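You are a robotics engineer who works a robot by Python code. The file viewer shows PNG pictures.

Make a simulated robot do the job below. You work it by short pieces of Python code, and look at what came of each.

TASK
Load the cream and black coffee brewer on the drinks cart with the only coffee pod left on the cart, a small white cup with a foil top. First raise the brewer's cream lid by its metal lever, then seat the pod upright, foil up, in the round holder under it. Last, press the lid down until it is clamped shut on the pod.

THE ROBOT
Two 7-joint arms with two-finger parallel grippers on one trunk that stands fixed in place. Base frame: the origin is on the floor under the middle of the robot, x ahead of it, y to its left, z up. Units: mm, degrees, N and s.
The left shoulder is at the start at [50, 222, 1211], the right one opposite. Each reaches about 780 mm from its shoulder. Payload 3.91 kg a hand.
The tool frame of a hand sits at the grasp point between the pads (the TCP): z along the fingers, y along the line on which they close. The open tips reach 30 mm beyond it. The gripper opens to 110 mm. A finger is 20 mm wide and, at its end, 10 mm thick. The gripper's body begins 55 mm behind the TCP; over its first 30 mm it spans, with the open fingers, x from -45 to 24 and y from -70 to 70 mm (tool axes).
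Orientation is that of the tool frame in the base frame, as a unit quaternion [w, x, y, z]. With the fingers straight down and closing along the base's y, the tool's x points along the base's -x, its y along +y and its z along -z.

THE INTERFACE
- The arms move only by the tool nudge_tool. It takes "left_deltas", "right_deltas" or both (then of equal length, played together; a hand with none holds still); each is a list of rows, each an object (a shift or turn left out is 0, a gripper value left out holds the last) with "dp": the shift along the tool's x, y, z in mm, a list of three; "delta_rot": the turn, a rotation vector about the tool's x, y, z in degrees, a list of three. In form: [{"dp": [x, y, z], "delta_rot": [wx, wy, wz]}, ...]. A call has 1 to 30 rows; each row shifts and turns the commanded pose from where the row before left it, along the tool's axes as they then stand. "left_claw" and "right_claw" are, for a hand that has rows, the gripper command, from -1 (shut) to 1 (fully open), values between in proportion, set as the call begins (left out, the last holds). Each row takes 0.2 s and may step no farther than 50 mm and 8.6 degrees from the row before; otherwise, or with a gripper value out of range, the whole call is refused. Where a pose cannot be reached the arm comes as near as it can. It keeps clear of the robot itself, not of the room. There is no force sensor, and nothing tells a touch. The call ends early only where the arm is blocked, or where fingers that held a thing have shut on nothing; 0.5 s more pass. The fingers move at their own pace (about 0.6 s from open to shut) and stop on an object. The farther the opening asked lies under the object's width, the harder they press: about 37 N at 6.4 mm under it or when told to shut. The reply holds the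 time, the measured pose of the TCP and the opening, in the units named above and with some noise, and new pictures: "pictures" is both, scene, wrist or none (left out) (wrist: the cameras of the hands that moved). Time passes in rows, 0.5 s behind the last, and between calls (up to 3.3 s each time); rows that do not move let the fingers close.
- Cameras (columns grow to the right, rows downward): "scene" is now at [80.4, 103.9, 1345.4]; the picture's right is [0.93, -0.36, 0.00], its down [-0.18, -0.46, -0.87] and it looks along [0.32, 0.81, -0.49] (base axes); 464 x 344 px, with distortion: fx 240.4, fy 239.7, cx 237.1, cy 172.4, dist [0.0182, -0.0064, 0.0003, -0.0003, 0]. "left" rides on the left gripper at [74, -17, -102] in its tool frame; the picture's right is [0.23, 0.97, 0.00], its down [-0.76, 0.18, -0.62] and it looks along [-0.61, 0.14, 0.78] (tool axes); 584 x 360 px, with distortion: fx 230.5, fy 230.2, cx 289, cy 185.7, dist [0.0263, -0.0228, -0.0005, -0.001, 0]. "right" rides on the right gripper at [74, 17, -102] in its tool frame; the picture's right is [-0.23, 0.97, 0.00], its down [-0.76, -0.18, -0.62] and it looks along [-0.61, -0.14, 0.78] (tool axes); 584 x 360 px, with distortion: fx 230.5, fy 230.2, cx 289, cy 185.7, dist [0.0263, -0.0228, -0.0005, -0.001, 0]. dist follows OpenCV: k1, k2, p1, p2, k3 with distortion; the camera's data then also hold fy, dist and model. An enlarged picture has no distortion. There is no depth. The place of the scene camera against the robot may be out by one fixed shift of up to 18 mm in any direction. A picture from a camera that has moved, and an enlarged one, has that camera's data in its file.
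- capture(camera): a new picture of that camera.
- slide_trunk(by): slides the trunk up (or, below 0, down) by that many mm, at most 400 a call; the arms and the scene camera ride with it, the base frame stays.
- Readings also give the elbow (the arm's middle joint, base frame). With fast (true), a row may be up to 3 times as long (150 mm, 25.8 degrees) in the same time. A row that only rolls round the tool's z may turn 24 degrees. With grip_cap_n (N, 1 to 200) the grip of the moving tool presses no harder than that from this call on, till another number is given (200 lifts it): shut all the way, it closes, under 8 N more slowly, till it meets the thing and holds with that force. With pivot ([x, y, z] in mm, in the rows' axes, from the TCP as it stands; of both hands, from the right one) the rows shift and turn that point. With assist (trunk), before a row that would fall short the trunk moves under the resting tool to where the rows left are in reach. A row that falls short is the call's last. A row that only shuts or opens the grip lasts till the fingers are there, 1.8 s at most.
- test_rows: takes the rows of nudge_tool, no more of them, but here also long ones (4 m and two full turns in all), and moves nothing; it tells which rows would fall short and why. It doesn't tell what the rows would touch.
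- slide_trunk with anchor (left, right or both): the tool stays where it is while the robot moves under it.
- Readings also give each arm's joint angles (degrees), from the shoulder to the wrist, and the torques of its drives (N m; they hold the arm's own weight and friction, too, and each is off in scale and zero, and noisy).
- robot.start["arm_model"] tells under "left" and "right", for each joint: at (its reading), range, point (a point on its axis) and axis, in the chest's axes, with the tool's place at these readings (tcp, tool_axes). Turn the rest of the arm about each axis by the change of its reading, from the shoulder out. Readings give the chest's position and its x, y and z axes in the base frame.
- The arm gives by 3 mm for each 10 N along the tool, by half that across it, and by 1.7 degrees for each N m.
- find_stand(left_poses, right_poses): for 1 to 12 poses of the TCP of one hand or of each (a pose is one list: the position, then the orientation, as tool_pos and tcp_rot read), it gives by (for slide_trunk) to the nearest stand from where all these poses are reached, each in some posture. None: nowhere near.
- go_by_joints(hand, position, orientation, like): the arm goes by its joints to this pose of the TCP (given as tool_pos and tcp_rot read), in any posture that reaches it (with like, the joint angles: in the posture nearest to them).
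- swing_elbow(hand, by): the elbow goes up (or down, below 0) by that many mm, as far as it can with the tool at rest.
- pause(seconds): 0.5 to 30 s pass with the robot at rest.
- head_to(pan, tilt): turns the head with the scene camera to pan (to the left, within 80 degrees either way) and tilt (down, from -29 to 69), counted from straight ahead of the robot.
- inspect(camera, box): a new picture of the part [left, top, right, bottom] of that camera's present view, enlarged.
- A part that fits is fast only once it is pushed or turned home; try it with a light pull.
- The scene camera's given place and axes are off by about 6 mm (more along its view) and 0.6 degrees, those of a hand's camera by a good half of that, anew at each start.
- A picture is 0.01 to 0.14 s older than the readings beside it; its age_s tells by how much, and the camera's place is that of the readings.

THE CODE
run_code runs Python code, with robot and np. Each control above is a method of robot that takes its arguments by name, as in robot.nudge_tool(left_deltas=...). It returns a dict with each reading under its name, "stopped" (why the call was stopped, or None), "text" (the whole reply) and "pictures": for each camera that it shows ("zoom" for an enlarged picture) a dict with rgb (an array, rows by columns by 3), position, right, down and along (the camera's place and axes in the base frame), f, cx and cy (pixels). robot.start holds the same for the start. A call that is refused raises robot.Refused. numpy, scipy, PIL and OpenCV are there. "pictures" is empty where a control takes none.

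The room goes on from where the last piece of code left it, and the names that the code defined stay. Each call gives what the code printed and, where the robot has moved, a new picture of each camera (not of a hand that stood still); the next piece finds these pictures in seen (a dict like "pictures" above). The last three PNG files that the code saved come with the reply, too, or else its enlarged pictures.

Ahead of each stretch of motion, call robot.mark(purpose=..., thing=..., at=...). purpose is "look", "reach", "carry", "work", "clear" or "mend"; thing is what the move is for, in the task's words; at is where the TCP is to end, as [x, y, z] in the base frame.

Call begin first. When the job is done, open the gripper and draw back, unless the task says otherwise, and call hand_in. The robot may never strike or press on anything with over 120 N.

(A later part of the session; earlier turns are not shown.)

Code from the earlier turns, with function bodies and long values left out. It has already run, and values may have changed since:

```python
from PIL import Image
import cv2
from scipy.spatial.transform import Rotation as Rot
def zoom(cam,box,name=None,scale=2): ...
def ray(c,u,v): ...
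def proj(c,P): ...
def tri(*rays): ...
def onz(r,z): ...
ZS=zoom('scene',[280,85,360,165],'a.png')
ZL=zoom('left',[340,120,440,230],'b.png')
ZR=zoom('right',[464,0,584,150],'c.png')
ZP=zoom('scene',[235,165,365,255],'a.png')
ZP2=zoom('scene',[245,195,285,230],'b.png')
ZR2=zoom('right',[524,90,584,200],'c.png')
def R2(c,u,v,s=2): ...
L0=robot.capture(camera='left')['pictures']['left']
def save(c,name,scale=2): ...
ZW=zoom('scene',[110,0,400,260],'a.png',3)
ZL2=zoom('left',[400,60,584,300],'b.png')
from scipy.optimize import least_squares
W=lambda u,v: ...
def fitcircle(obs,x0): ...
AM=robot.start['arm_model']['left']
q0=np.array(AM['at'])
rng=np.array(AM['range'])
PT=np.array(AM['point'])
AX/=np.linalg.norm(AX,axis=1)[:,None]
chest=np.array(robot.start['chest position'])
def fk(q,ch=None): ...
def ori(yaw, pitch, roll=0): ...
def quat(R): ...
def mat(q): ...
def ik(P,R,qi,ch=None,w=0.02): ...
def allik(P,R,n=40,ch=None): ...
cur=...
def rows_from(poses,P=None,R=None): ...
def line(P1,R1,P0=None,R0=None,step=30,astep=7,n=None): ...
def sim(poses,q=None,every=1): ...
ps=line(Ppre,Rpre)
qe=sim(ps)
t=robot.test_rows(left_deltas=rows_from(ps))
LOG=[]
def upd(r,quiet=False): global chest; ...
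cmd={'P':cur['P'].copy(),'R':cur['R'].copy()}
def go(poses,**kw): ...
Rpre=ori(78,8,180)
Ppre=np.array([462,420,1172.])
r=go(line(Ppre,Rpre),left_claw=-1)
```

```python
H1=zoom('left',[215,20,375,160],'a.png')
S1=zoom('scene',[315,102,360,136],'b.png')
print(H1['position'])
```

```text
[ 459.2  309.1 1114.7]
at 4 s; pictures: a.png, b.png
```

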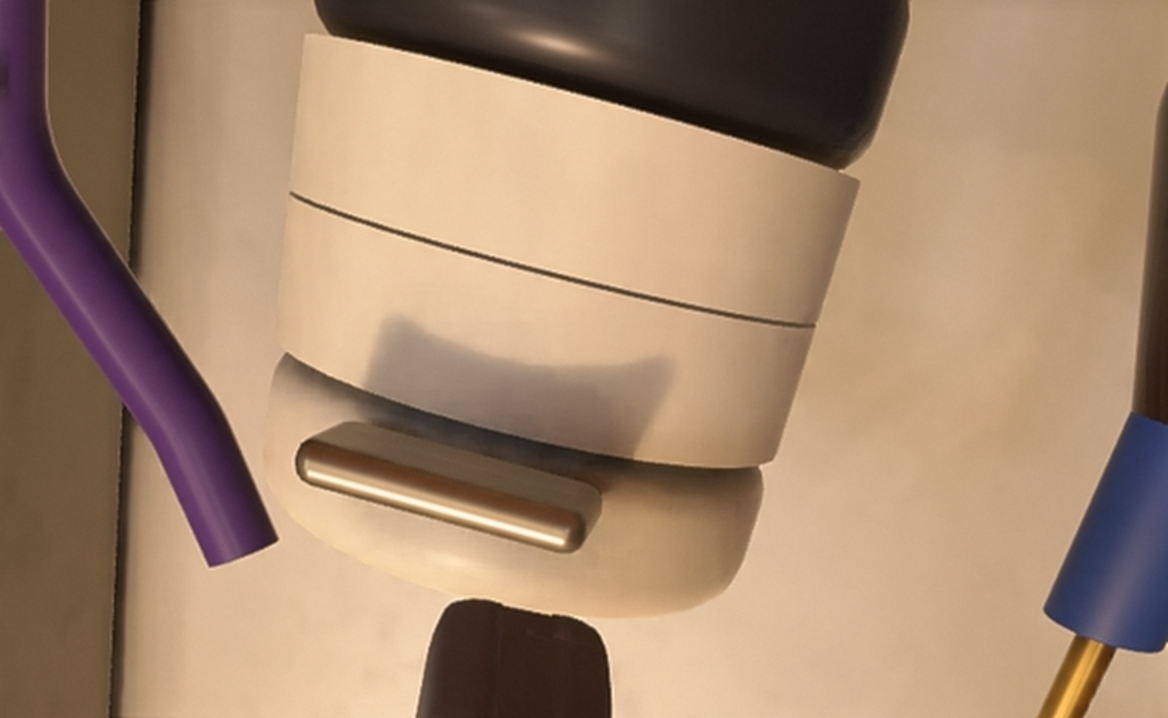

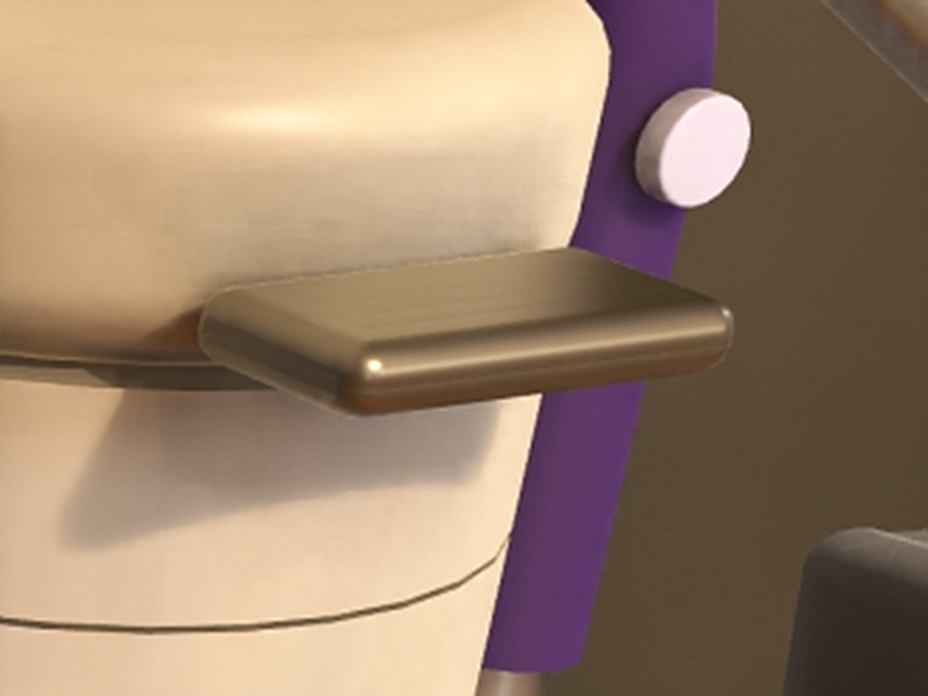

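```python
print('lever L',tri(R2(S1,367,378),R2(ZR2,1000,330),R2(H1,568,530)))
print('lever R',tri(R2(S1,708,332),R2(ZR2,880,488),R2(H1,313,463)))
print('lever L',tri(R2(S1,367,378),R2(H1,568,530)))
print('lever R',tri(R2(S1,708,332),R2(H1,313,463)))
print('root L',tri(R2(S1,226,325),R2(H1,587,500)))
print('seam',fitcircle([(ZS,[(226,346),(260,378),(330,402),(400,413),(480,417),(560,412),(610,399),(629,388)],2),(H1,[(291,194),(400,233),(550,276),(700,310),(814,326)],2)],[480,580,1150,58]))
print('head top',fitcircle([(ZS,[(237,250),(270,275),(330,297),(400,309),(480,314)],2),(H1,[(286,352),(370,393),(500,433),(650,461),(760,466)],2)],[480,580,1178,58]))
# silhouettes
def tang(obs,x0):
    def res(p):
        out=[]
        for (o,d) in obs:
            n=np.array([-d[1],d[0]]);n/=np.linalg.norm(n)
            out.append(abs(n@(p[:2]-o[:2]))-p[2])
        return out
    r=least_squares(res,x0);return r.x,r.fun
print(tang([R2(H1,290,194),R2(H1,815,326),R2(ZS,225,346),R2(ZS,632,386)],[480,580,58]))
# finger tip in tool frame
for uv in [(445,605),(475,599),(520,606),(575,616),(600,635),(417,715),(611,715)]:
    o,d=R2(H1,*uv);o=cur['R'].T@(o-cur['P']);d=cur['R'].T@d
    print(uv,o+d*(10-o[0])/d[0])
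```

```text
lever L (array([ 478.5,  527.6, 1172.6]), [5.1, 6.6, 3.2])
lever R (array([ 525.6,  525.9, 1172.9]), [5.3, 7.6, 4.5])
lever L (array([ 483.1,  532. , 1174.6]), [1.6, 1.6])
lever R (array([ 533. ,  532.1, 1175. ]), [0.9, 0.9])
root L (array([ 483.1,  556.1, 1173.9]), [1.5, 1.5])
seam (array([ 504.4,  611.9, 1139.6,   65.2]), np.float64(4.991850775531766))
head top (array([ 504.4,  581.6, 1179.7,   84.8]), np.float64(8.073584652542232))
(array([507.6, 615.7,  61.4]), array([ 0.3,  0.2, -0.2, -0.3]))
(445, 605) [ 10.  -16.3  19.5]
(475, 599) [ 10.  -13.1  22.5]
(520, 606) [10.  -7.8 23.1]
(575, 616) [10.  -1.2 23.5]
(600, 635) [10.   1.7 20.1]
(417, 715) [ 10.  -17.4  -4.1]
(611, 715) [10.   2.3  3.1]
at 4 s; pictures: none, as the robot has not moved
```

```python
P1=dict(cur)
S1f=zoom('scene',[348,120,408,175],'a.png')
R1=robot.capture(camera='right')['pictures']['right'];save(R1,'b.png')
H1b=zoom('left',[350,60,584,260],'c.png')
for k in range(3):
    c=robot.capture(camera='left');print(c['pictures']['left']['position'],c.get('left_tool_pos'),c['pictures']['left']['along']*100)
print(cur['P']+cur['R']@[74,-17,-102], fk(cur['q'])[0])
for t in [[0,0,30],[10,10,30],[-10,10,30],[0,0,0]]:
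    print(t,proj(S1f,cur['P']+cur['R']@t)*2,proj(R1,cur['P']+cur['R']@t)*2)
```

```text
[ 459.2  309.1 1114.7] None [ 3.8 87.  49.2]
[ 459.2  309.1 1114.7] None [ 3.8 87.  49.2]
[ 459.2  309.1 1114.7] None [ 3.8 87.  49.2]
[ 457.8  310.  1113.8] [ 464.6  422.  1171.9]
[0, 0, 30] [157.3 199.1] [1130.2  294.8]
[10, 10, 30] [ 91.4 263.4] [1126.   277.4]
[-10, 10, 30] [109.4 141.3] [1150.6  289.9]
[0, 0, 0] [275.8 242. ] [1100.4  297.7]
at 4 s; pictures: a.png, b.png, c.png
```

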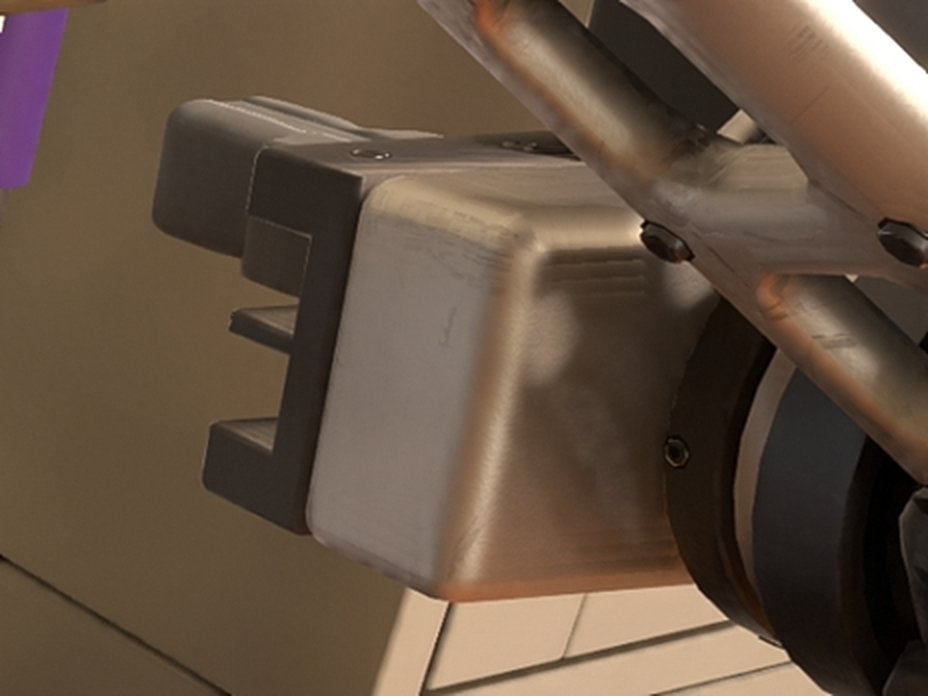

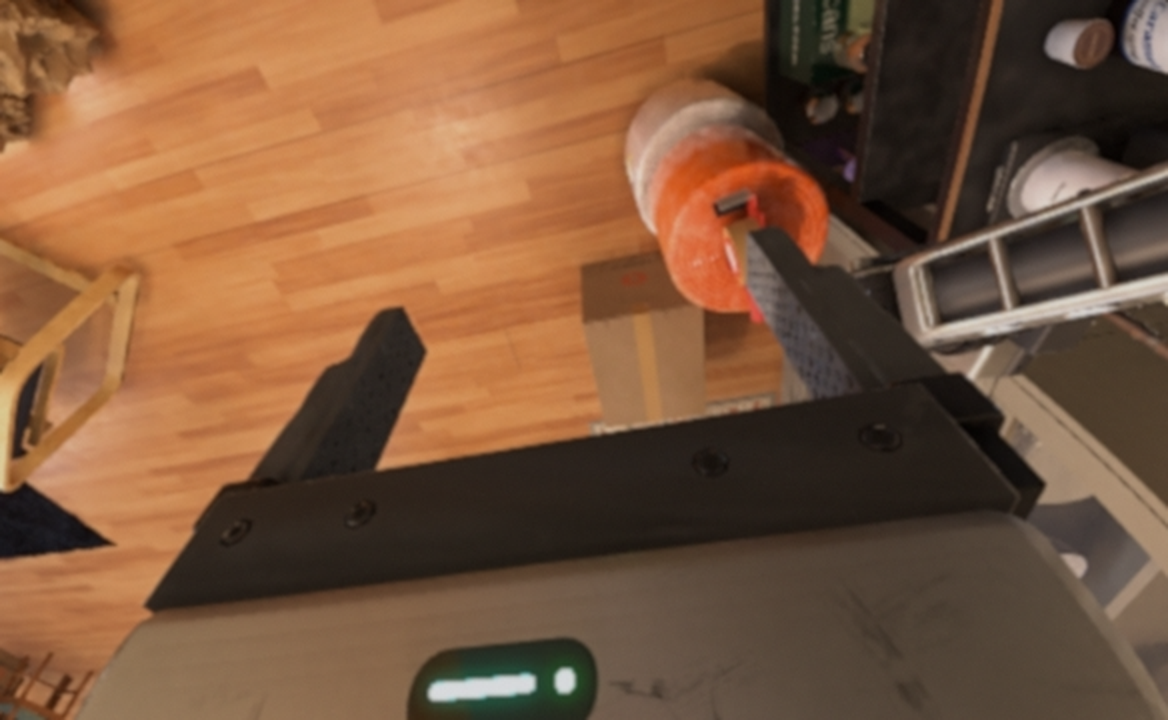

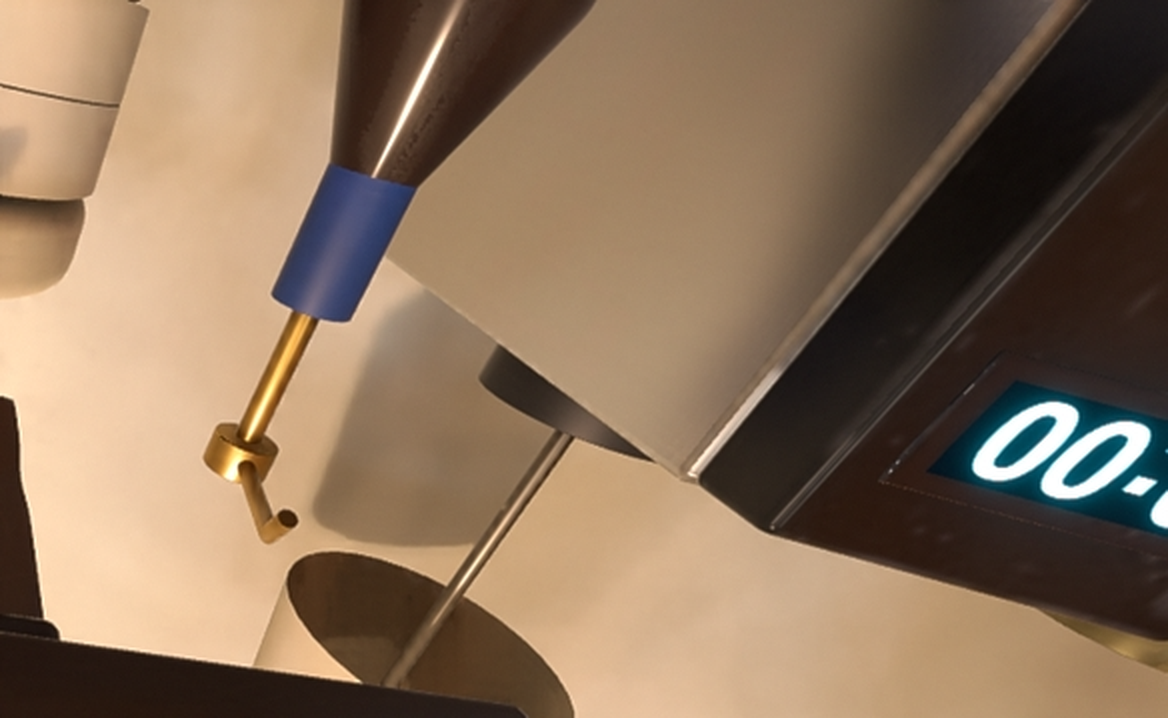

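```python
GL=zoom('left',[0,0,584,360],'a.png')
GR=zoom('right',[0,0,584,360],'b.png')
def crop(c,box,s):
    return Image.fromarray(c['rgb']).crop(box).resize(((box[2]-box[0])*s,(box[3]-box[1])*s),Image.BICUBIC)
im=Image.new('RGB',(1280,640))
im.paste(crop(L0,(140,100,220,180),8),(0,0));im.paste(crop(L0,(330,130,410,210),8),(640,0));im.save('c.png')
```

```text
at 4 s; pictures: a.png, b.png, c.png
```

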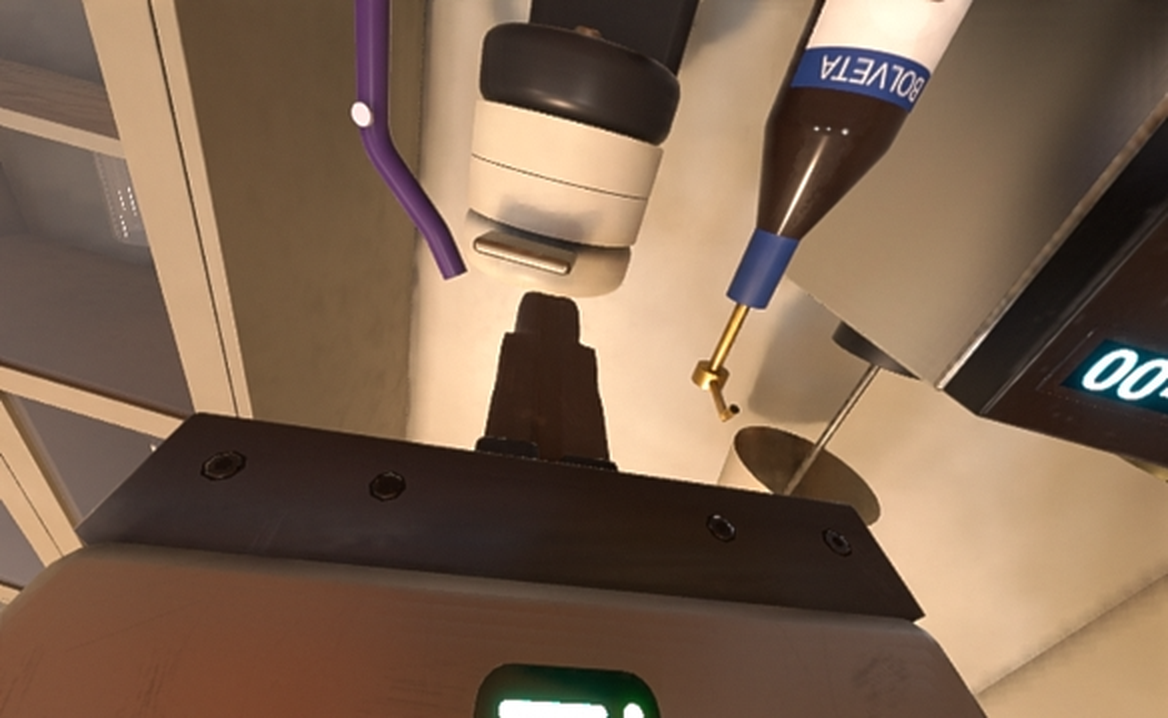

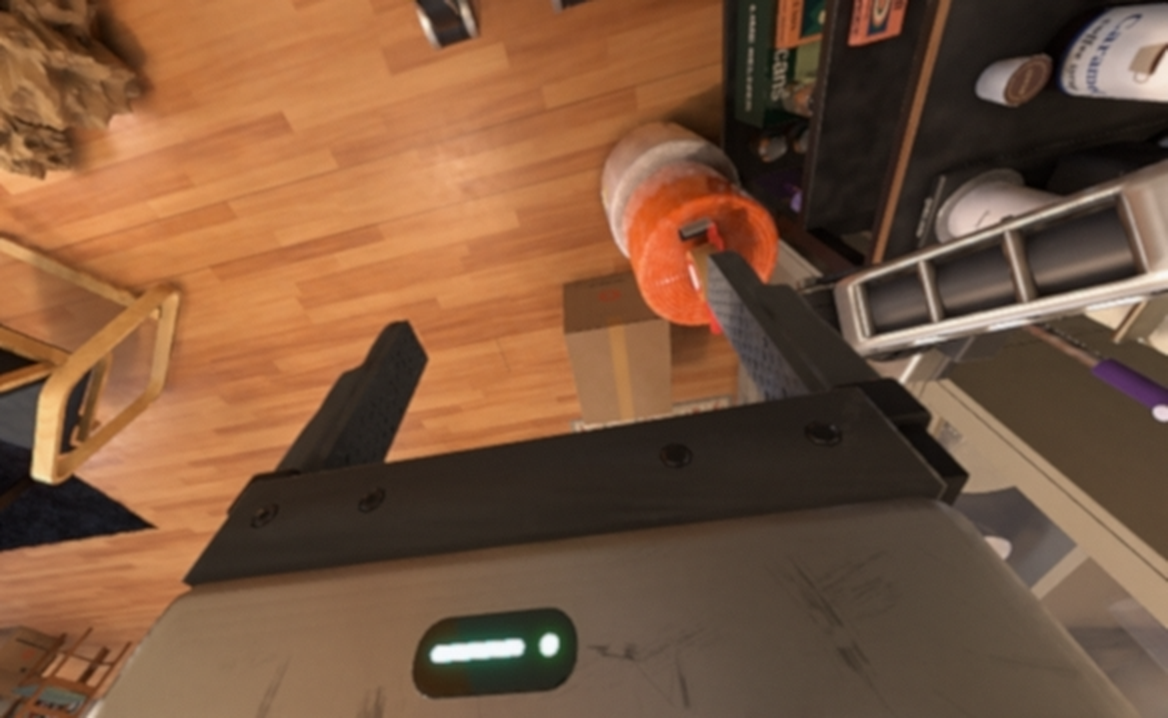

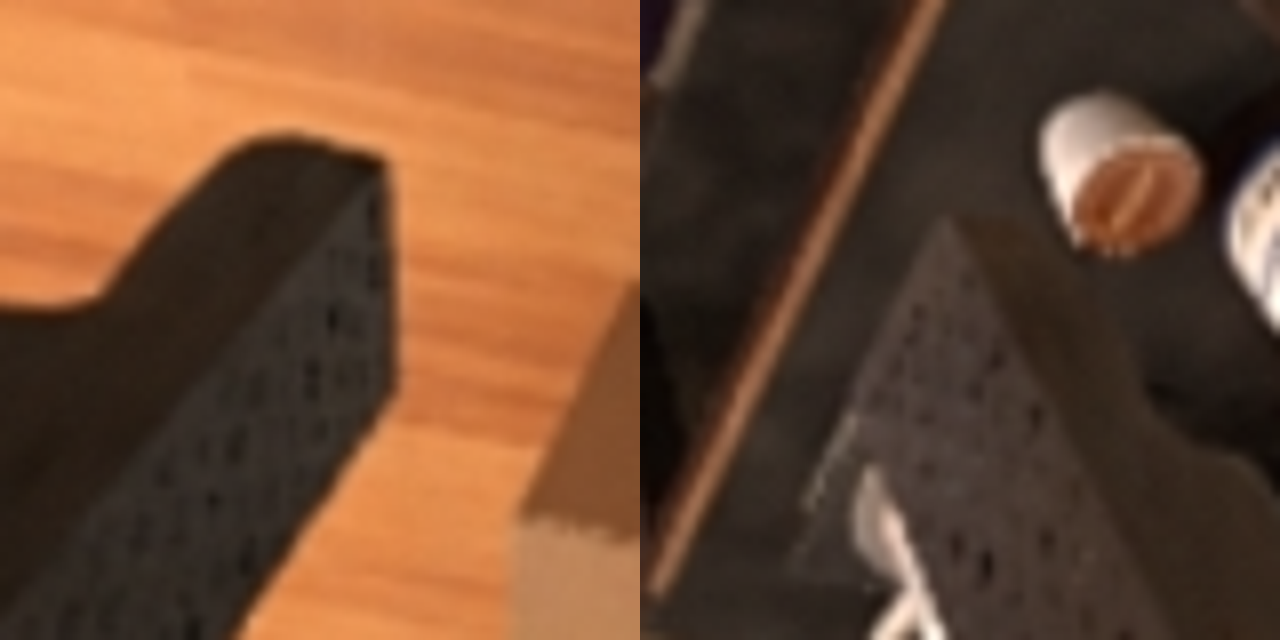

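```python
def axes(c): 
    M=np.stack([c['right'],c['down'],c['along']],1);u,_,v=np.linalg.svd(M);return u@v
RL0=mat(robot.start['left_tcp_rot']);RR0=mat(robot.start['right_tcp_rot'])
AT={'L':RL0.T@axes(robot.start['pictures']['left']),'R':RR0.T@axes(robot.start['pictures']['right'])}
PTc={'L':np.array([74,-17,-102.]),'R':np.array([74,17,-102.])}
def camdir(c,u,v,s=2): return axes(c).T@R2(c,u,v,s)[1]
OBS=[] # (point, cam, pos, axes, dir, sigma_mm, sigma_rad)
def ob(name,cam,c,u,v,s=2,sig=0.9): OBS.append((name,cam,np.array(c['position'],float),axes(c),camdir(c,u,v,s),sig))
TOBS=[]
def tob(name,sgn,cam,c,u,v,s=2,sig=0.3): TOBS.append((name,sgn,cam,camdir(c,u,v,s),sig))
tob('s1',-1,'L',GL,223,464);tob('s2',-1,'L',GL,387,485);tob('s2',1,'L',GL,720,527);tob('s1',1,'L',GL,837,541)
tob('s1',-1,'R',GR,264,515);tob('s2',-1,'R',GR,372,499);tob('s2',1,'R',GR,676,454);tob('s1',1,'R',GR,823,432)
tob('c1',-1,'L',GL,195,412);tob('c1',1,'L',GL,855,506);tob('c1',-1,'R',GR,251,479);tob('c1',1,'R',GR,858,386)
tob('c2',-1,'L',GL,75,527);tob('c2',1,'L',GL,925,617);tob('c2',-1,'R',GR,184,580);tob('c2',1,'R',GR,946,485)
tob('tipA',-1,'L',L0,140*8+386,100*8+160,8);tob('tipB',-1,'L',L0,140*8+400,100*8+392,8)
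tob('tipA',1,'L',ZL,445,238);tob('tipB',1,'L',ZL,367,385)
tob('tipA',-1,'R',GR,408,320);tob('tipB',-1,'R',GR,428,359);tob('tipA',1,'R',GR,709,256);tob('tipB',1,'R',GR,705,299,sig=1)
tob('tipA',0,'L',H1,520,606)
GP0={'s1':[24,55,-62],'s2':[24,30,-62],'c1':[24,66,-55],'c2':[24,66,-70],'tipA':[10,55,30],'tipB':[-10,55,30]}
GS={'s1':[2,20,20],'s2':[2,20,20],'c1':[1.5,20,2],'c2':[1.5,20,20],'tipA':[.5,.4,.7],'tipB':[.5,.4,.7]}
ob('pod','L',ZL,597,226);ob('pod','R',ZR,619,185);ob('pod','S',ZP2,459,243)
ob('strip','L',ZL,215,555);ob('strip','R',ZR,271,645);ob('strip','S',ZP,850,386)
ob('N','L',ZL,334,480);ob('N','R',ZR,372,540);ob('N','S',ZP,647,350)
ob('levL','S',S1,367,378);ob('levL','R',ZR2,1000,330);ob('levL','L',H1,568,530)
ob('levR','S',S1,708,332);ob('levR','R',ZR2,880,488);ob('levR','L',H1,313,463)
ob('rootL','S',S1,226,325);ob('rootL','L',H1,587,500);ob('rootL','R',ZR2,1117,305)
ob('text','S',ZP,556,209);ob('text','R',ZR2,398,60)
ob('mwc','S',ZW,627,502,3);ob('mwc','L',ZL2,448,358);ob('mwc','L',H1b,771,533)
ob('mwc2','S',ZW,606,478,3);ob('mwc2','L',ZL2,497,370);ob('mwc2','L',H1b,689,481)
ob('spout','S',ZW,756,333,3);ob('spout','L',ZL2,486,565);ob('spout','L',H1b,288,519)
ob('pump','S',ZW,694,288,3);ob('pump','L',ZL2,617,599);ob('pump','L',H1b,240,453)
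ob('disp','S',ZW,594,561,3);ob('disp','L',ZL,970,266);ob('disp','L',H1b,927,472)
ob('wknob','S',S1,700,147);ob('wknob','L',GL,361,114);ob('wknob','R',GR,1161,413)
CAL={}
def bundle():
    global CAL,PTS
    names=sorted(set(o[0] for o in OBS));gn=list(GP0)
    X0=[tri(*[(o[2],o[3]@o[4]) for o in OBS if o[0]==n])[0] for n in names]
    x0=np.r_[np.zeros(18),np.ravel([GP0[n] for n in gn]),np.ravel(X0)]
    def unp(x):
        cal={k:(x[6*i:6*i+3],Rot.from_rotvec(np.radians(x[6*i+3:6*i+6])).as_matrix()) for i,k in enumerate('SLR')}
        G=dict(zip(gn,x[18:18+3*len(gn)].reshape(-1,3)));X=dict(zip(names,x[18+3*len(gn):].reshape(-1,3)))
        return cal,G,X
    def res(x):
        cal,G,X=unp(x)
        out=[x[0:3]/10,x[3:6]/.6,x[6:9]/4,x[9:12]/.4,x[12:15]/4,x[15:18]/.4]
        for n in gn: out.append((G[n]-GP0[n])/GS[n])
        for n,sg,cam,d,sig in TOBS:
            o=PTc[cam]+AT[cam]@cal[cam][0];dd=AT[cam]@cal[cam][1]@d
            out.append(np.cross(G[n]*[1,sg,1]-o,dd)/sig)
        for n,cam,p,A,d,sig in OBS:
            out.append(np.cross(X[n]-p-A@cal[cam][0],A@cal[cam][1]@d)/sig)
        return np.concatenate(out)
    r=least_squares(res,x0,loss='soft_l1',f_scale=2)
    CAL,G,PTS=unp(r.x);sd=np.sqrt(np.diag(np.linalg.inv(r.jac.T@r.jac)))
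    with np.printoptions(precision=2): print('cal',r.x[:18].reshape(3,6),'cost',r.cost)
    print(G)
    e=np.linalg.norm(r.fun[-3*len(OBS):].reshape(-1,3),axis=1)
    for i,n in enumerate(names): print(n,PTS[n],sd[18+3*len(gn)+3*i:][:3],[round(float(e[j]),1) for j,o in enumerate(OBS) if o[0]==n])
bundle()
```

```text
cal [[-2.82  6.65 11.05  0.21  0.16 -0.24]
 [ 4.67 -1.75  5.07 -0.05  0.15  0.56]
 [ 1.42  1.11  0.39 -0.18  0.12  0.19]] cost 25.122176158344555
{'s1': array([ 24.3,  44.6, -63.6]), 's2': array([ 24.2,  24.4, -63.6]), 'c1': array([ 24.1,  53.2, -55.5]), 'c2': array([ 23.2,  53.8, -73.1]), 'tipA': array([ 9.5, 55.3, 29.5]), 'tipB': array([-9.5, 55.3, 29.7])}
N [529.  540.7 892.3] [3.3 3.4 4.9] [0.6, 0.5, 0.6]
disp [ 225.9  524.3 1161.1] [1.  1.  0.9] [0.0, 0.5, 0.5]
levL [ 476.4  529.6 1171.1] [0.8 1.6 0.9] [0.1, 0.3, 0.2]
levR [ 523.8  529.1 1171.3] [1.  1.7 0.9] [0.4, 0.8, 0.5]
mwc [ 243.6  526.5 1187.9] [1.  1.  0.8] [0.1, 0.4, 0.4]
mwc2 [ 244.2  557.6 1190.1] [1.  1.1 0.8] [0.7, 0.7, 0.2]
pod [345.4 576.3 927.5] [1.9 3.6 4.5] [0.1, 0.2, 0.2]
pump [ 336.5  659.1 1265. ] [0.9 1.4 0.8] [0.6, 0.7, 0.6]
rootL [ 476.2  553.2 1170.5] [0.8 1.6 0.9] [0.2, 0.1, 0.3]
spout [ 337.1  580.8 1251.7] [0.8 1.2 0.8] [0.5, 0.7, 0.2]
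strip [601.1 502.6 882.1] [4.  3.2 5.2] [0.6, 0.9, 1.1]
text [488.5 563.1 956.5] [3.1 4.1 4.4] [0.6, 0.6]
wknob [ 702.3  706.5 1133.1] [2.1 3.  1.4] [0.7, 0.1, 0.6]
at 4 s; pictures: none, as the robot has not moved
```

```python
def cc(c,k):
    A=axes(c);d=dict(c);d['position']=np.array(c['position'])+A@CAL[k][0];B=A@CAL[k][1]
    d['right'],d['down'],d['along']=B.T;return d
zs,h1,zr2,zr,s1=cc(ZS,'S'),cc(H1,'L'),cc(ZR2,'R'),cc(ZR,'R'),cc(S1,'S')
print('seam',fitcircle([(zs,[(226,346),(260,378),(330,402),(400,413),(480,417),(560,412),(610,399),(629,388)],2),(h1,[(291,194),(400,233),(550,276),(700,310),(814,326)],2),(zr2,[(858,440),(847,400),(870,330),(950,240),(1050,163),(1160,101)],2)],[500,610,1135,58]))
print(tang([R2(h1,290,194),R2(h1,815,326),R2(zs,225,346),R2(zs,632,386)],[500,610,58]))
def circ(c,r,n=120):
    th=np.linspace(0,2*np.pi,n);return np.array(c)+np.stack([r*np.cos(th),r*np.sin(th),0*th],1)
def overlay(c,curves,name,s=2):
    im=np.array(Image.fromarray(c['rgb']).resize((c['rgb'].shape[1]*s,c['rgb'].shape[0]*s),Image.LANCZOS))
    cols=[(0,255,0),(255,0,0),(0,200,255),(255,0,255),(255,255,0)]
    for i,P in enumerate(curves):
        q=(proj(c,np.array(P,float))+.5)*s-.5
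        cv2.polylines(im,[np.round(q*8).astype(np.int32)],False,cols[i%5],1,cv2.LINE_AA,3)
    Image.fromarray(im).save(name)
rect=lambda z:[[472,525.5,z],[528,525.5,z],[528,557,z],[472,557,z],[472,525.5,z]]
cur_=[circ([500,610,1163],60),circ([500,610,1135],60),circ([500,610,1204],48),rect(1166.5),rect(1175.5)]
overlay(zs,cur_,'a.png');overlay(h1,cur_,'b.png')
```

```text
seam (array([ 499. ,  612.4, 1132.9,   60.8]), np.float64(1.2027573152674838))
(array([500.4, 612.9,  59.9]), array([-0.1, -0.1,  0.1,  0.1]))
at 4 s; pictures: a.png, b.png
```

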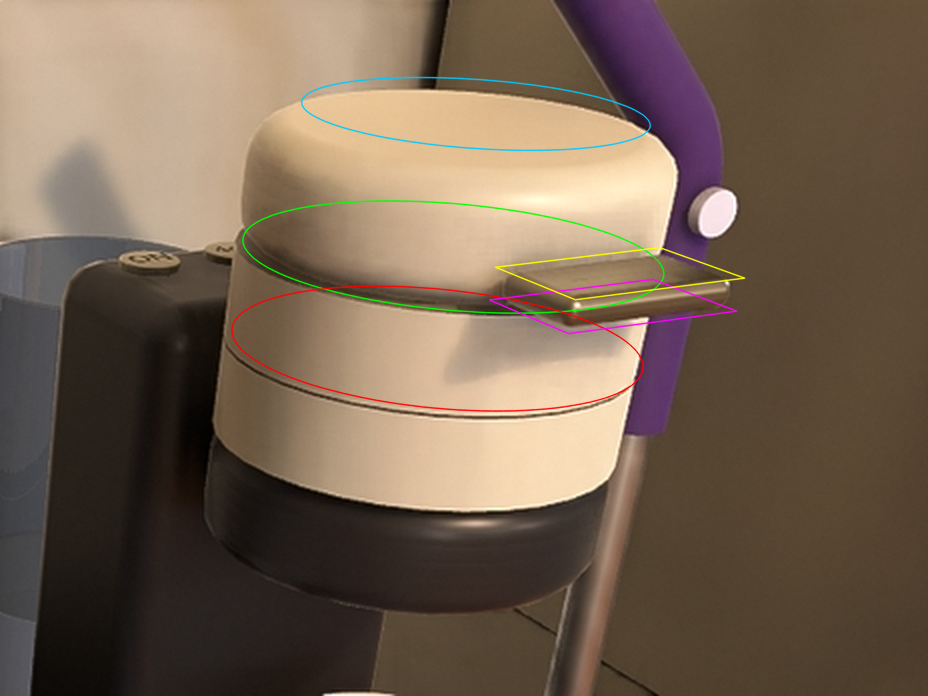

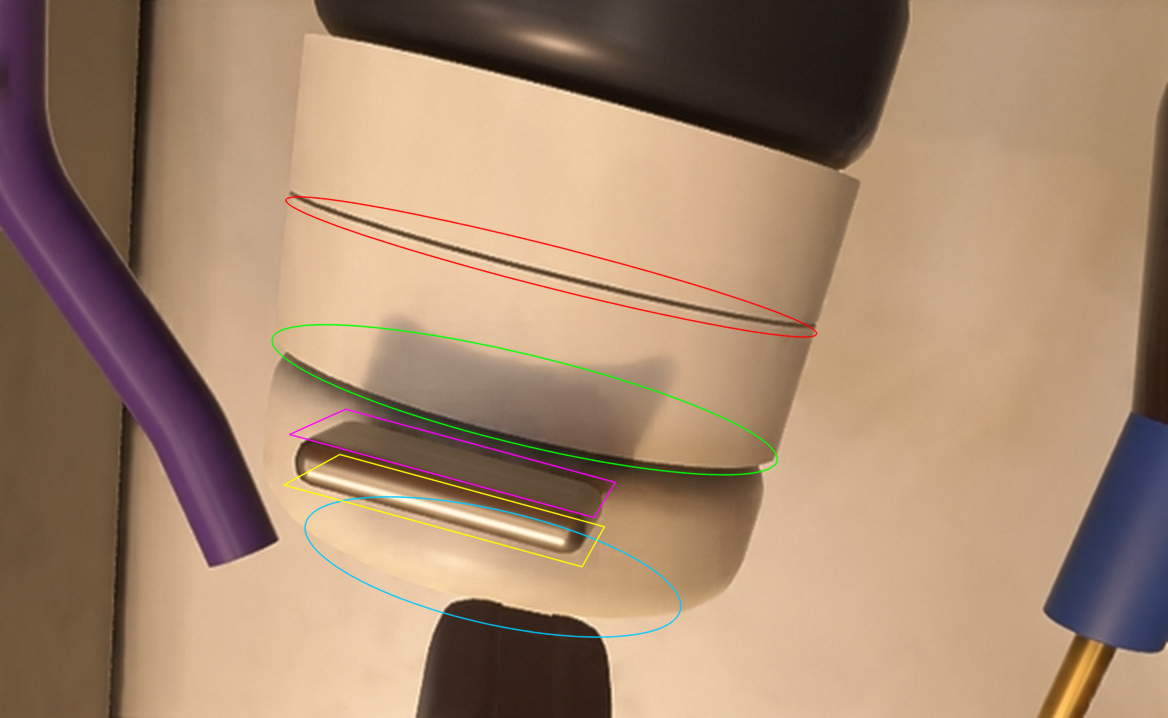

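```python
def go(poses,**kw):
    r=robot.nudge_tool(left_deltas=rows_from(poses),**kw)
    upd(r);print('aim',np.array(poses[-1][0]))
    if r['stopped']: print(r['text'])
    return r
TU=np.array([-10,0,30.]);TD=np.array([10,0,30.])
HG=np.array([500,668,1166.])
def lidpt(p0,th):
    return HG+Rot.from_euler('x',-th,degrees=True).apply(np.array(p0,float)-HG)
def bez(pts,R1,n,R0=None):
    R0=cur['R'] if R0 is None else R0
    rv=Rot.from_matrix(R0.T@R1).as_rotvec();out=[]
    for t in np.arange(1,n+1)/n:
        p=[np.array(a,float) for a in pts]
        while len(p)>1:p=[a+(b-a)*t for a,b in zip(p,p[1:])]
        out.append((p[0],R0@Rot.from_rotvec(rv*t).as_matrix()))
    return out
Ra=ori(80,6,180)
Pa=np.array([500,543,1160.])-Ra@TU
ps=bez([cur['P'],Pa-[5,35,0],Pa],Ra,7)
arc=[(lidpt([500,543,1166],th)-Ra@TU,Ra) for th in range(10,101,10)]
sim(ps+arc,every=2)
print(robot.test_rows(left_deltas=rows_from(ps+arc))['text'])
robot.mark(purpose='reach',thing="the brewer's metal lever",at=Pa.tolist())
r=go(ps)
H2=zoom('left',[190,60,390,200],'a.png');S2=zoom('scene',[285,85,385,160],'b.png')
print(cur['P']+cur['R']@TU)
```

```text
0 [ 471.   437.8 1167.5] [ -48.   143.2   27.3  106.2 -126.5  107.5  -46.6] elb [ 243.7  393.8 1360.3] e0.0
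2 [ 482.2  466.  1159.6] [ -49.4  141.8   24.9  101.8 -129.4  103.8  -48.1] elb [ 244.1  400.2 1352.1] e0.0
4 [ 490.1  490.9 1154.8] [ -50.6  140.6   23.1   98.  -131.6  100.6  -49.3] elb [ 243.8  405.6 1345.5] e0.0
6 [ 494.6  512.6 1153.2] [ -51.2  139.5   21.6   94.8 -133.3   98.   -50.5] elb [ 242.3  410.4 1340.9] e0.0
8 [ 494.6  520.1 1201.9] [ -43.9  138.7   20.9   94.7 -132.7   97.1  -57.3] elb [ 222.3  414.1 1361.8] e0.0
10 [ 494.6  541.8 1239.5] [ -38.6  137.1   19.5   92.2 -133.2   94.1  -63.7] elb [ 204.2  420.4 1372.7] e0.0
12 [ 494.6  575.1 1267.4] [ -35.1  135.1   17.7   87.7 -134.5   89.3  -69.6] elb [ 189.7  428.6 1375.5] e0.0
14 [ 494.6  615.9 1282.3] [ -33.9  132.8   16.    81.6 -136.1   83.3  -74.2] elb [ 181.5  437.5 1370.9] e0.0
16 [ 494.6  659.3 1282.3] [ -35.3  130.5   14.9   74.6 -137.6   76.5  -76.9] elb [ 180.2  445.9 1360.1] e0.0
every row is in reach
stopped None t 5.6 P [ 492.2  509.5 1154. ] yaw 80.3 pitch 5.9 w 0.0 
 q [ -51.   139.6   21.5   95.4 -133.    98.5  -49.9] elbow [244.7, 403.9, 1343.9] tau [15.36, 3.33, 2.87, -2.79, -0.62, 0.53, 0.01] chest [   0.4    0.7 1211.7]
aim [ 494.6  512.6 1153.2]
[ 497.4  539.9 1160.9]
at 6 s; pictures: scene, left, a.png, b.png
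```

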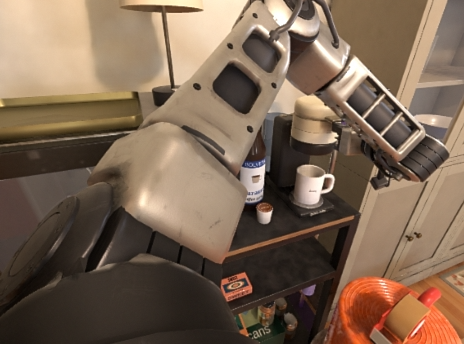

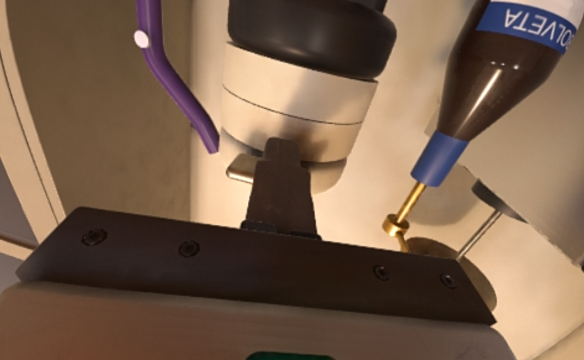

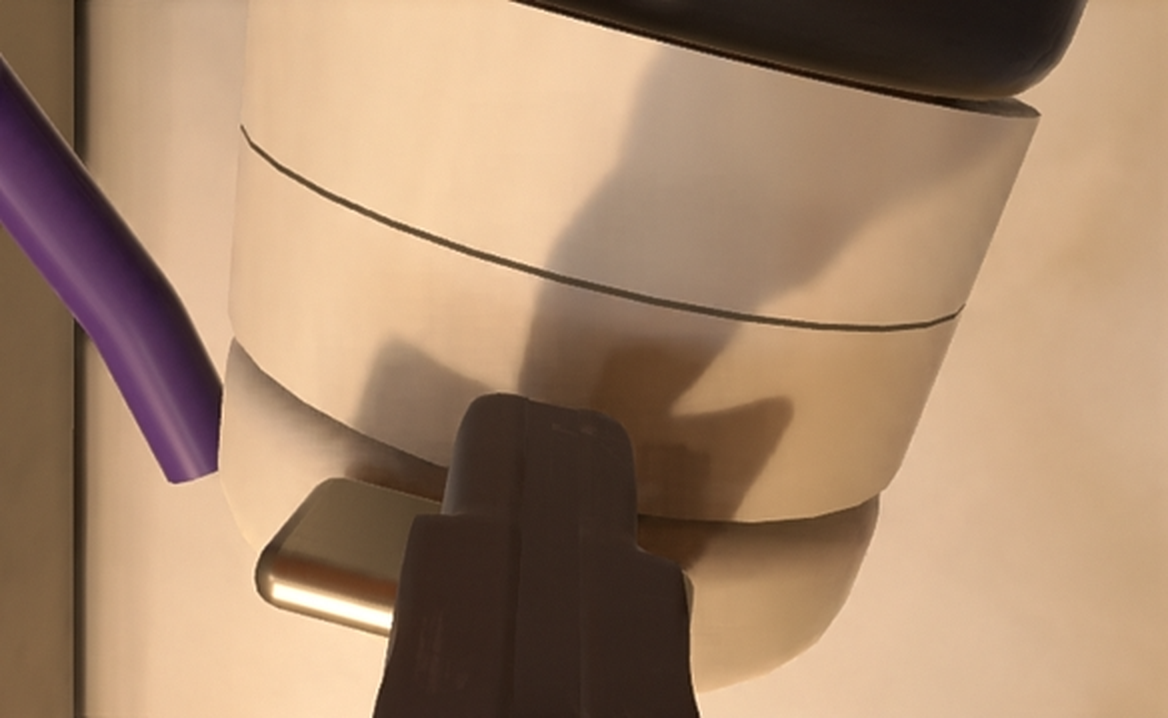

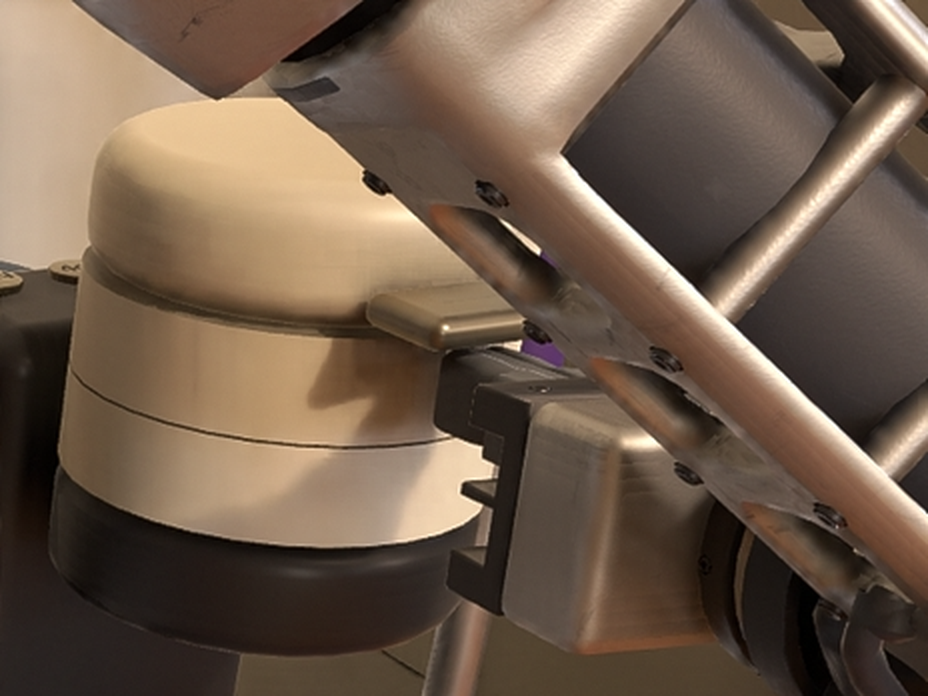

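```python
ob('levR','L',H2,283,577)
H2f=seen['left'];ob('wknob','L',H2f,141,38.5,1);ob('pump','L',H2f,393.5,224.5,1,2)
bundle()
h2=cc(H2,'L');s2=cc(S2,'S');h1=cc(H1,'L');zs=cc(ZS,'S')
print(tang([R2(h1,290,194),R2(h1,815,326),R2(zs,225,346),R2(zs,632,386),R2(h2,240,125),R2(h2,966,306)],[500,610,58]))
def toolbox(x0,x1,y0,y1,z0,z1,P=None,R=None):
    P=cur['P'] if P is None else P;R=cur['R'] if R is None else R
    c=[(x0,y0,z0),(x1,y0,z0),(x1,y1,z0),(x0,y1,z0),(x0,y0,z0),(x0,y0,z1),(x1,y0,z1),(x1,y0,z0),(x1,y0,z1),(x1,y1,z1),(x1,y1,z0),(x1,y1,z1),(x0,y1,z1),(x0,y1,z0),(x0,y1,z1),(x0,y0,z1)]
    return P+np.array(c)@R.T
rect=lambda z:np.array([[473,526.5,z],[527,526.5,z],[527,556,z],[473,556,z],[473,526.5,z]])
overlay(h2,[rect(1167),toolbox(-10,10,-10,10,0,30)],'a.png');overlay(s2,[rect(1167),toolbox(-10,10,-10,10,0,30),toolbox(-24,24,-53,53,-73,-55)],'b.png')
print(H2['position']-cur['R']@PTc['L'],fk(cur['q'])[0])
```

```text
cal [[-2.62  6.15 11.04  0.16  0.06 -0.24]
 [ 4.58 -1.5   4.69  0.04  0.21  0.57]
 [ 1.39  1.34 -0.01 -0.1   0.14  0.17]] cost 29.35924287361388
{'s1': array([ 24.3,  44.7, -63.9]), 's2': array([ 24.2,  24.5, -63.8]), 'c1': array([ 24. ,  53.3, -55.7]), 'c2': array([ 23.2,  53.9, -73.4]), 'tipA': array([ 9.6, 55.4, 29.4]), 'tipB': array([-9.4, 55.4, 29.7])}
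N [528.  541.2 892.1] [3.2 3.4 4.9] [0.6, 0.6, 0.6]
disp [ 225.2  524.5 1161.1] [1.  1.  0.9] [0.1, 0.4, 0.2]
levL [ 476.3  530.6 1170.8] [0.8 1.5 0.9] [0.3, 0.2, 0.1]
levR [ 524.1  531.  1170.6] [0.8 1.4 0.9] [0.7, 0.8, 1.3, 1.2]
mwc [ 243.   526.8 1187.9] [1.  1.  0.8] [0.1, 0.3, 0.2]
mwc2 [ 243.6  557.9 1190.1] [1.  1.1 0.8] [0.7, 0.6, 0.2]
pod [344.4 576.8 927.4] [1.9 3.6 4.5] [0.2, 0.2, 0.1]
pump [ 336.3  660.3 1264.8] [0.8 1.3 0.8] [0.5, 0.5, 0.8, 1.1]
rootL [ 476.   554.3 1170.2] [0.8 1.6 0.9] [0.1, 0.3, 0.4]
spout [ 336.6  581.3 1251.6] [0.8 1.1 0.7] [0.6, 0.8, 0.2]
strip [600.  503.1 881.9] [3.9 3.2 5.1] [0.4, 0.8, 1.0]
text [487.9 564.1 955.9] [3.1 4.1 4.4] [0.6, 0.6]
wknob [ 703.9  710.  1131.5] [1.9 2.7 1.2] [0.7, 1.4, 0.8, 1.2]
(array([500. , 613.9,  60.1]), array([ 0.4, -0.4,  0. , -0.1, -0.4,  0.4]))
[ 491.9  511.3 1154.7] [ 492.   511.2 1154.1]
at 6 s; pictures: a.png, b.png
```

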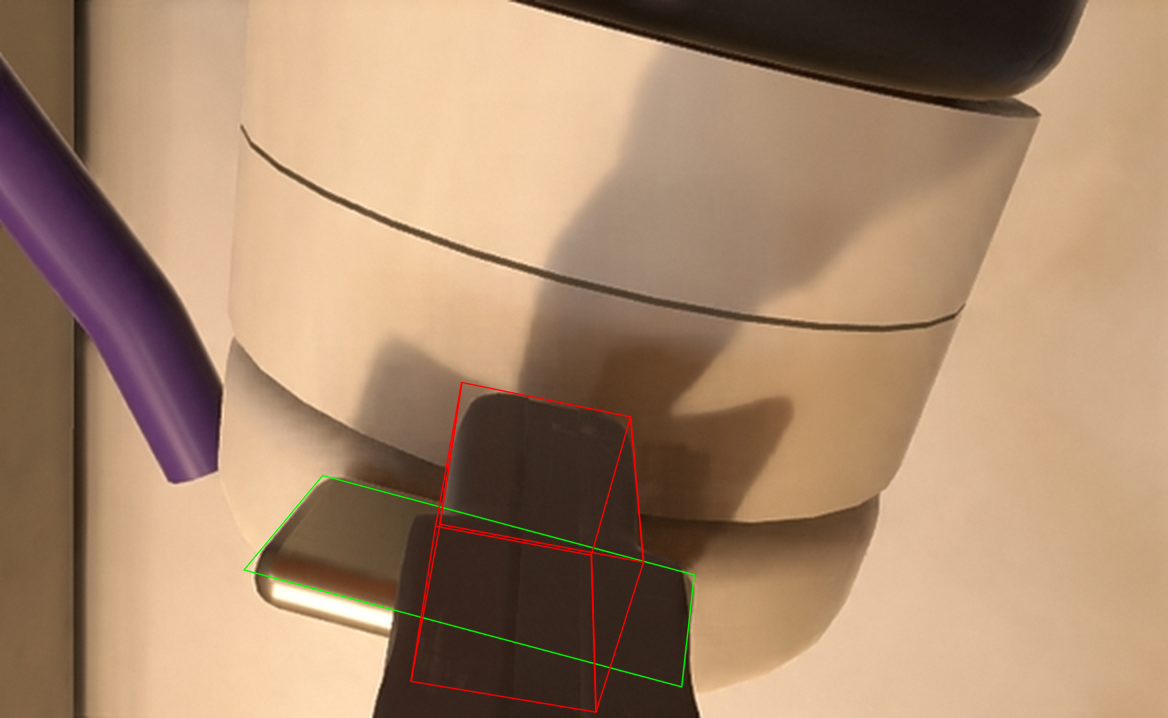

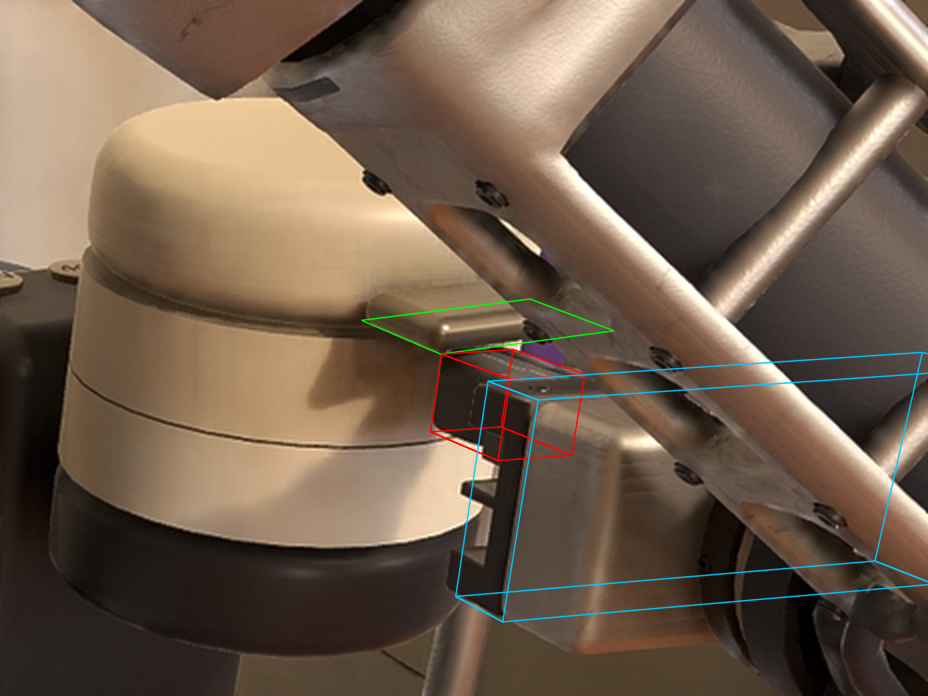

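```python
def go(poses,**kw):
    r=robot.nudge_tool(left_deltas=rows_from(poses),**kw)
    upd(r);f=fk(cur['q'])[0];print('aim',np.array(poses[-1][0]),'fk',f)
    cur['P']=(cur['P']+f)/2
    if r['stopped']: print(r['text'])
    return r
cur['P']=np.array([492.2,510.5,1153.6])
HG=np.array([500,670,1166.])
C0=[499,544,1166]
ths=[-1,0.5,2,3.5,5,7,10,14,19,24,29,34,38,40]
ps=[(lidpt(C0,th)-Ra@TU,Ra) for th in ths]
robot.mark(purpose='work',thing="the brewer's lid, raised by its metal lever",at=(lidpt(C0,80)-Ra@TU).tolist())
r=go(ps)
H3=zoom('left',[150,0,430,200],'a.png');S3=zoom('scene',[275,60,375,150],'b.png')
print(cur['P']+cur['R']@TU)
```

```text
stopped None t 8.7 P [ 494.8  542.2 1239.3] yaw 79.8 pitch 6.0 w 0.0 
 q [ -38.6  137.1   19.    92.2 -133.3   93.5  -63.4] elbow [205.1, 419.7, 1372.5] tau [14.69, 4.85, 3.13, -4.23, -0.89, 0.41, -0.02] chest [   0.1    0.9 1211.9]
aim [ 493.6  543.1 1240.2] fk [ 494.4  544.1 1238.7]
[ 500.   573.5 1245.8]
at 9 s; pictures: scene, left, a.png, b.png
```

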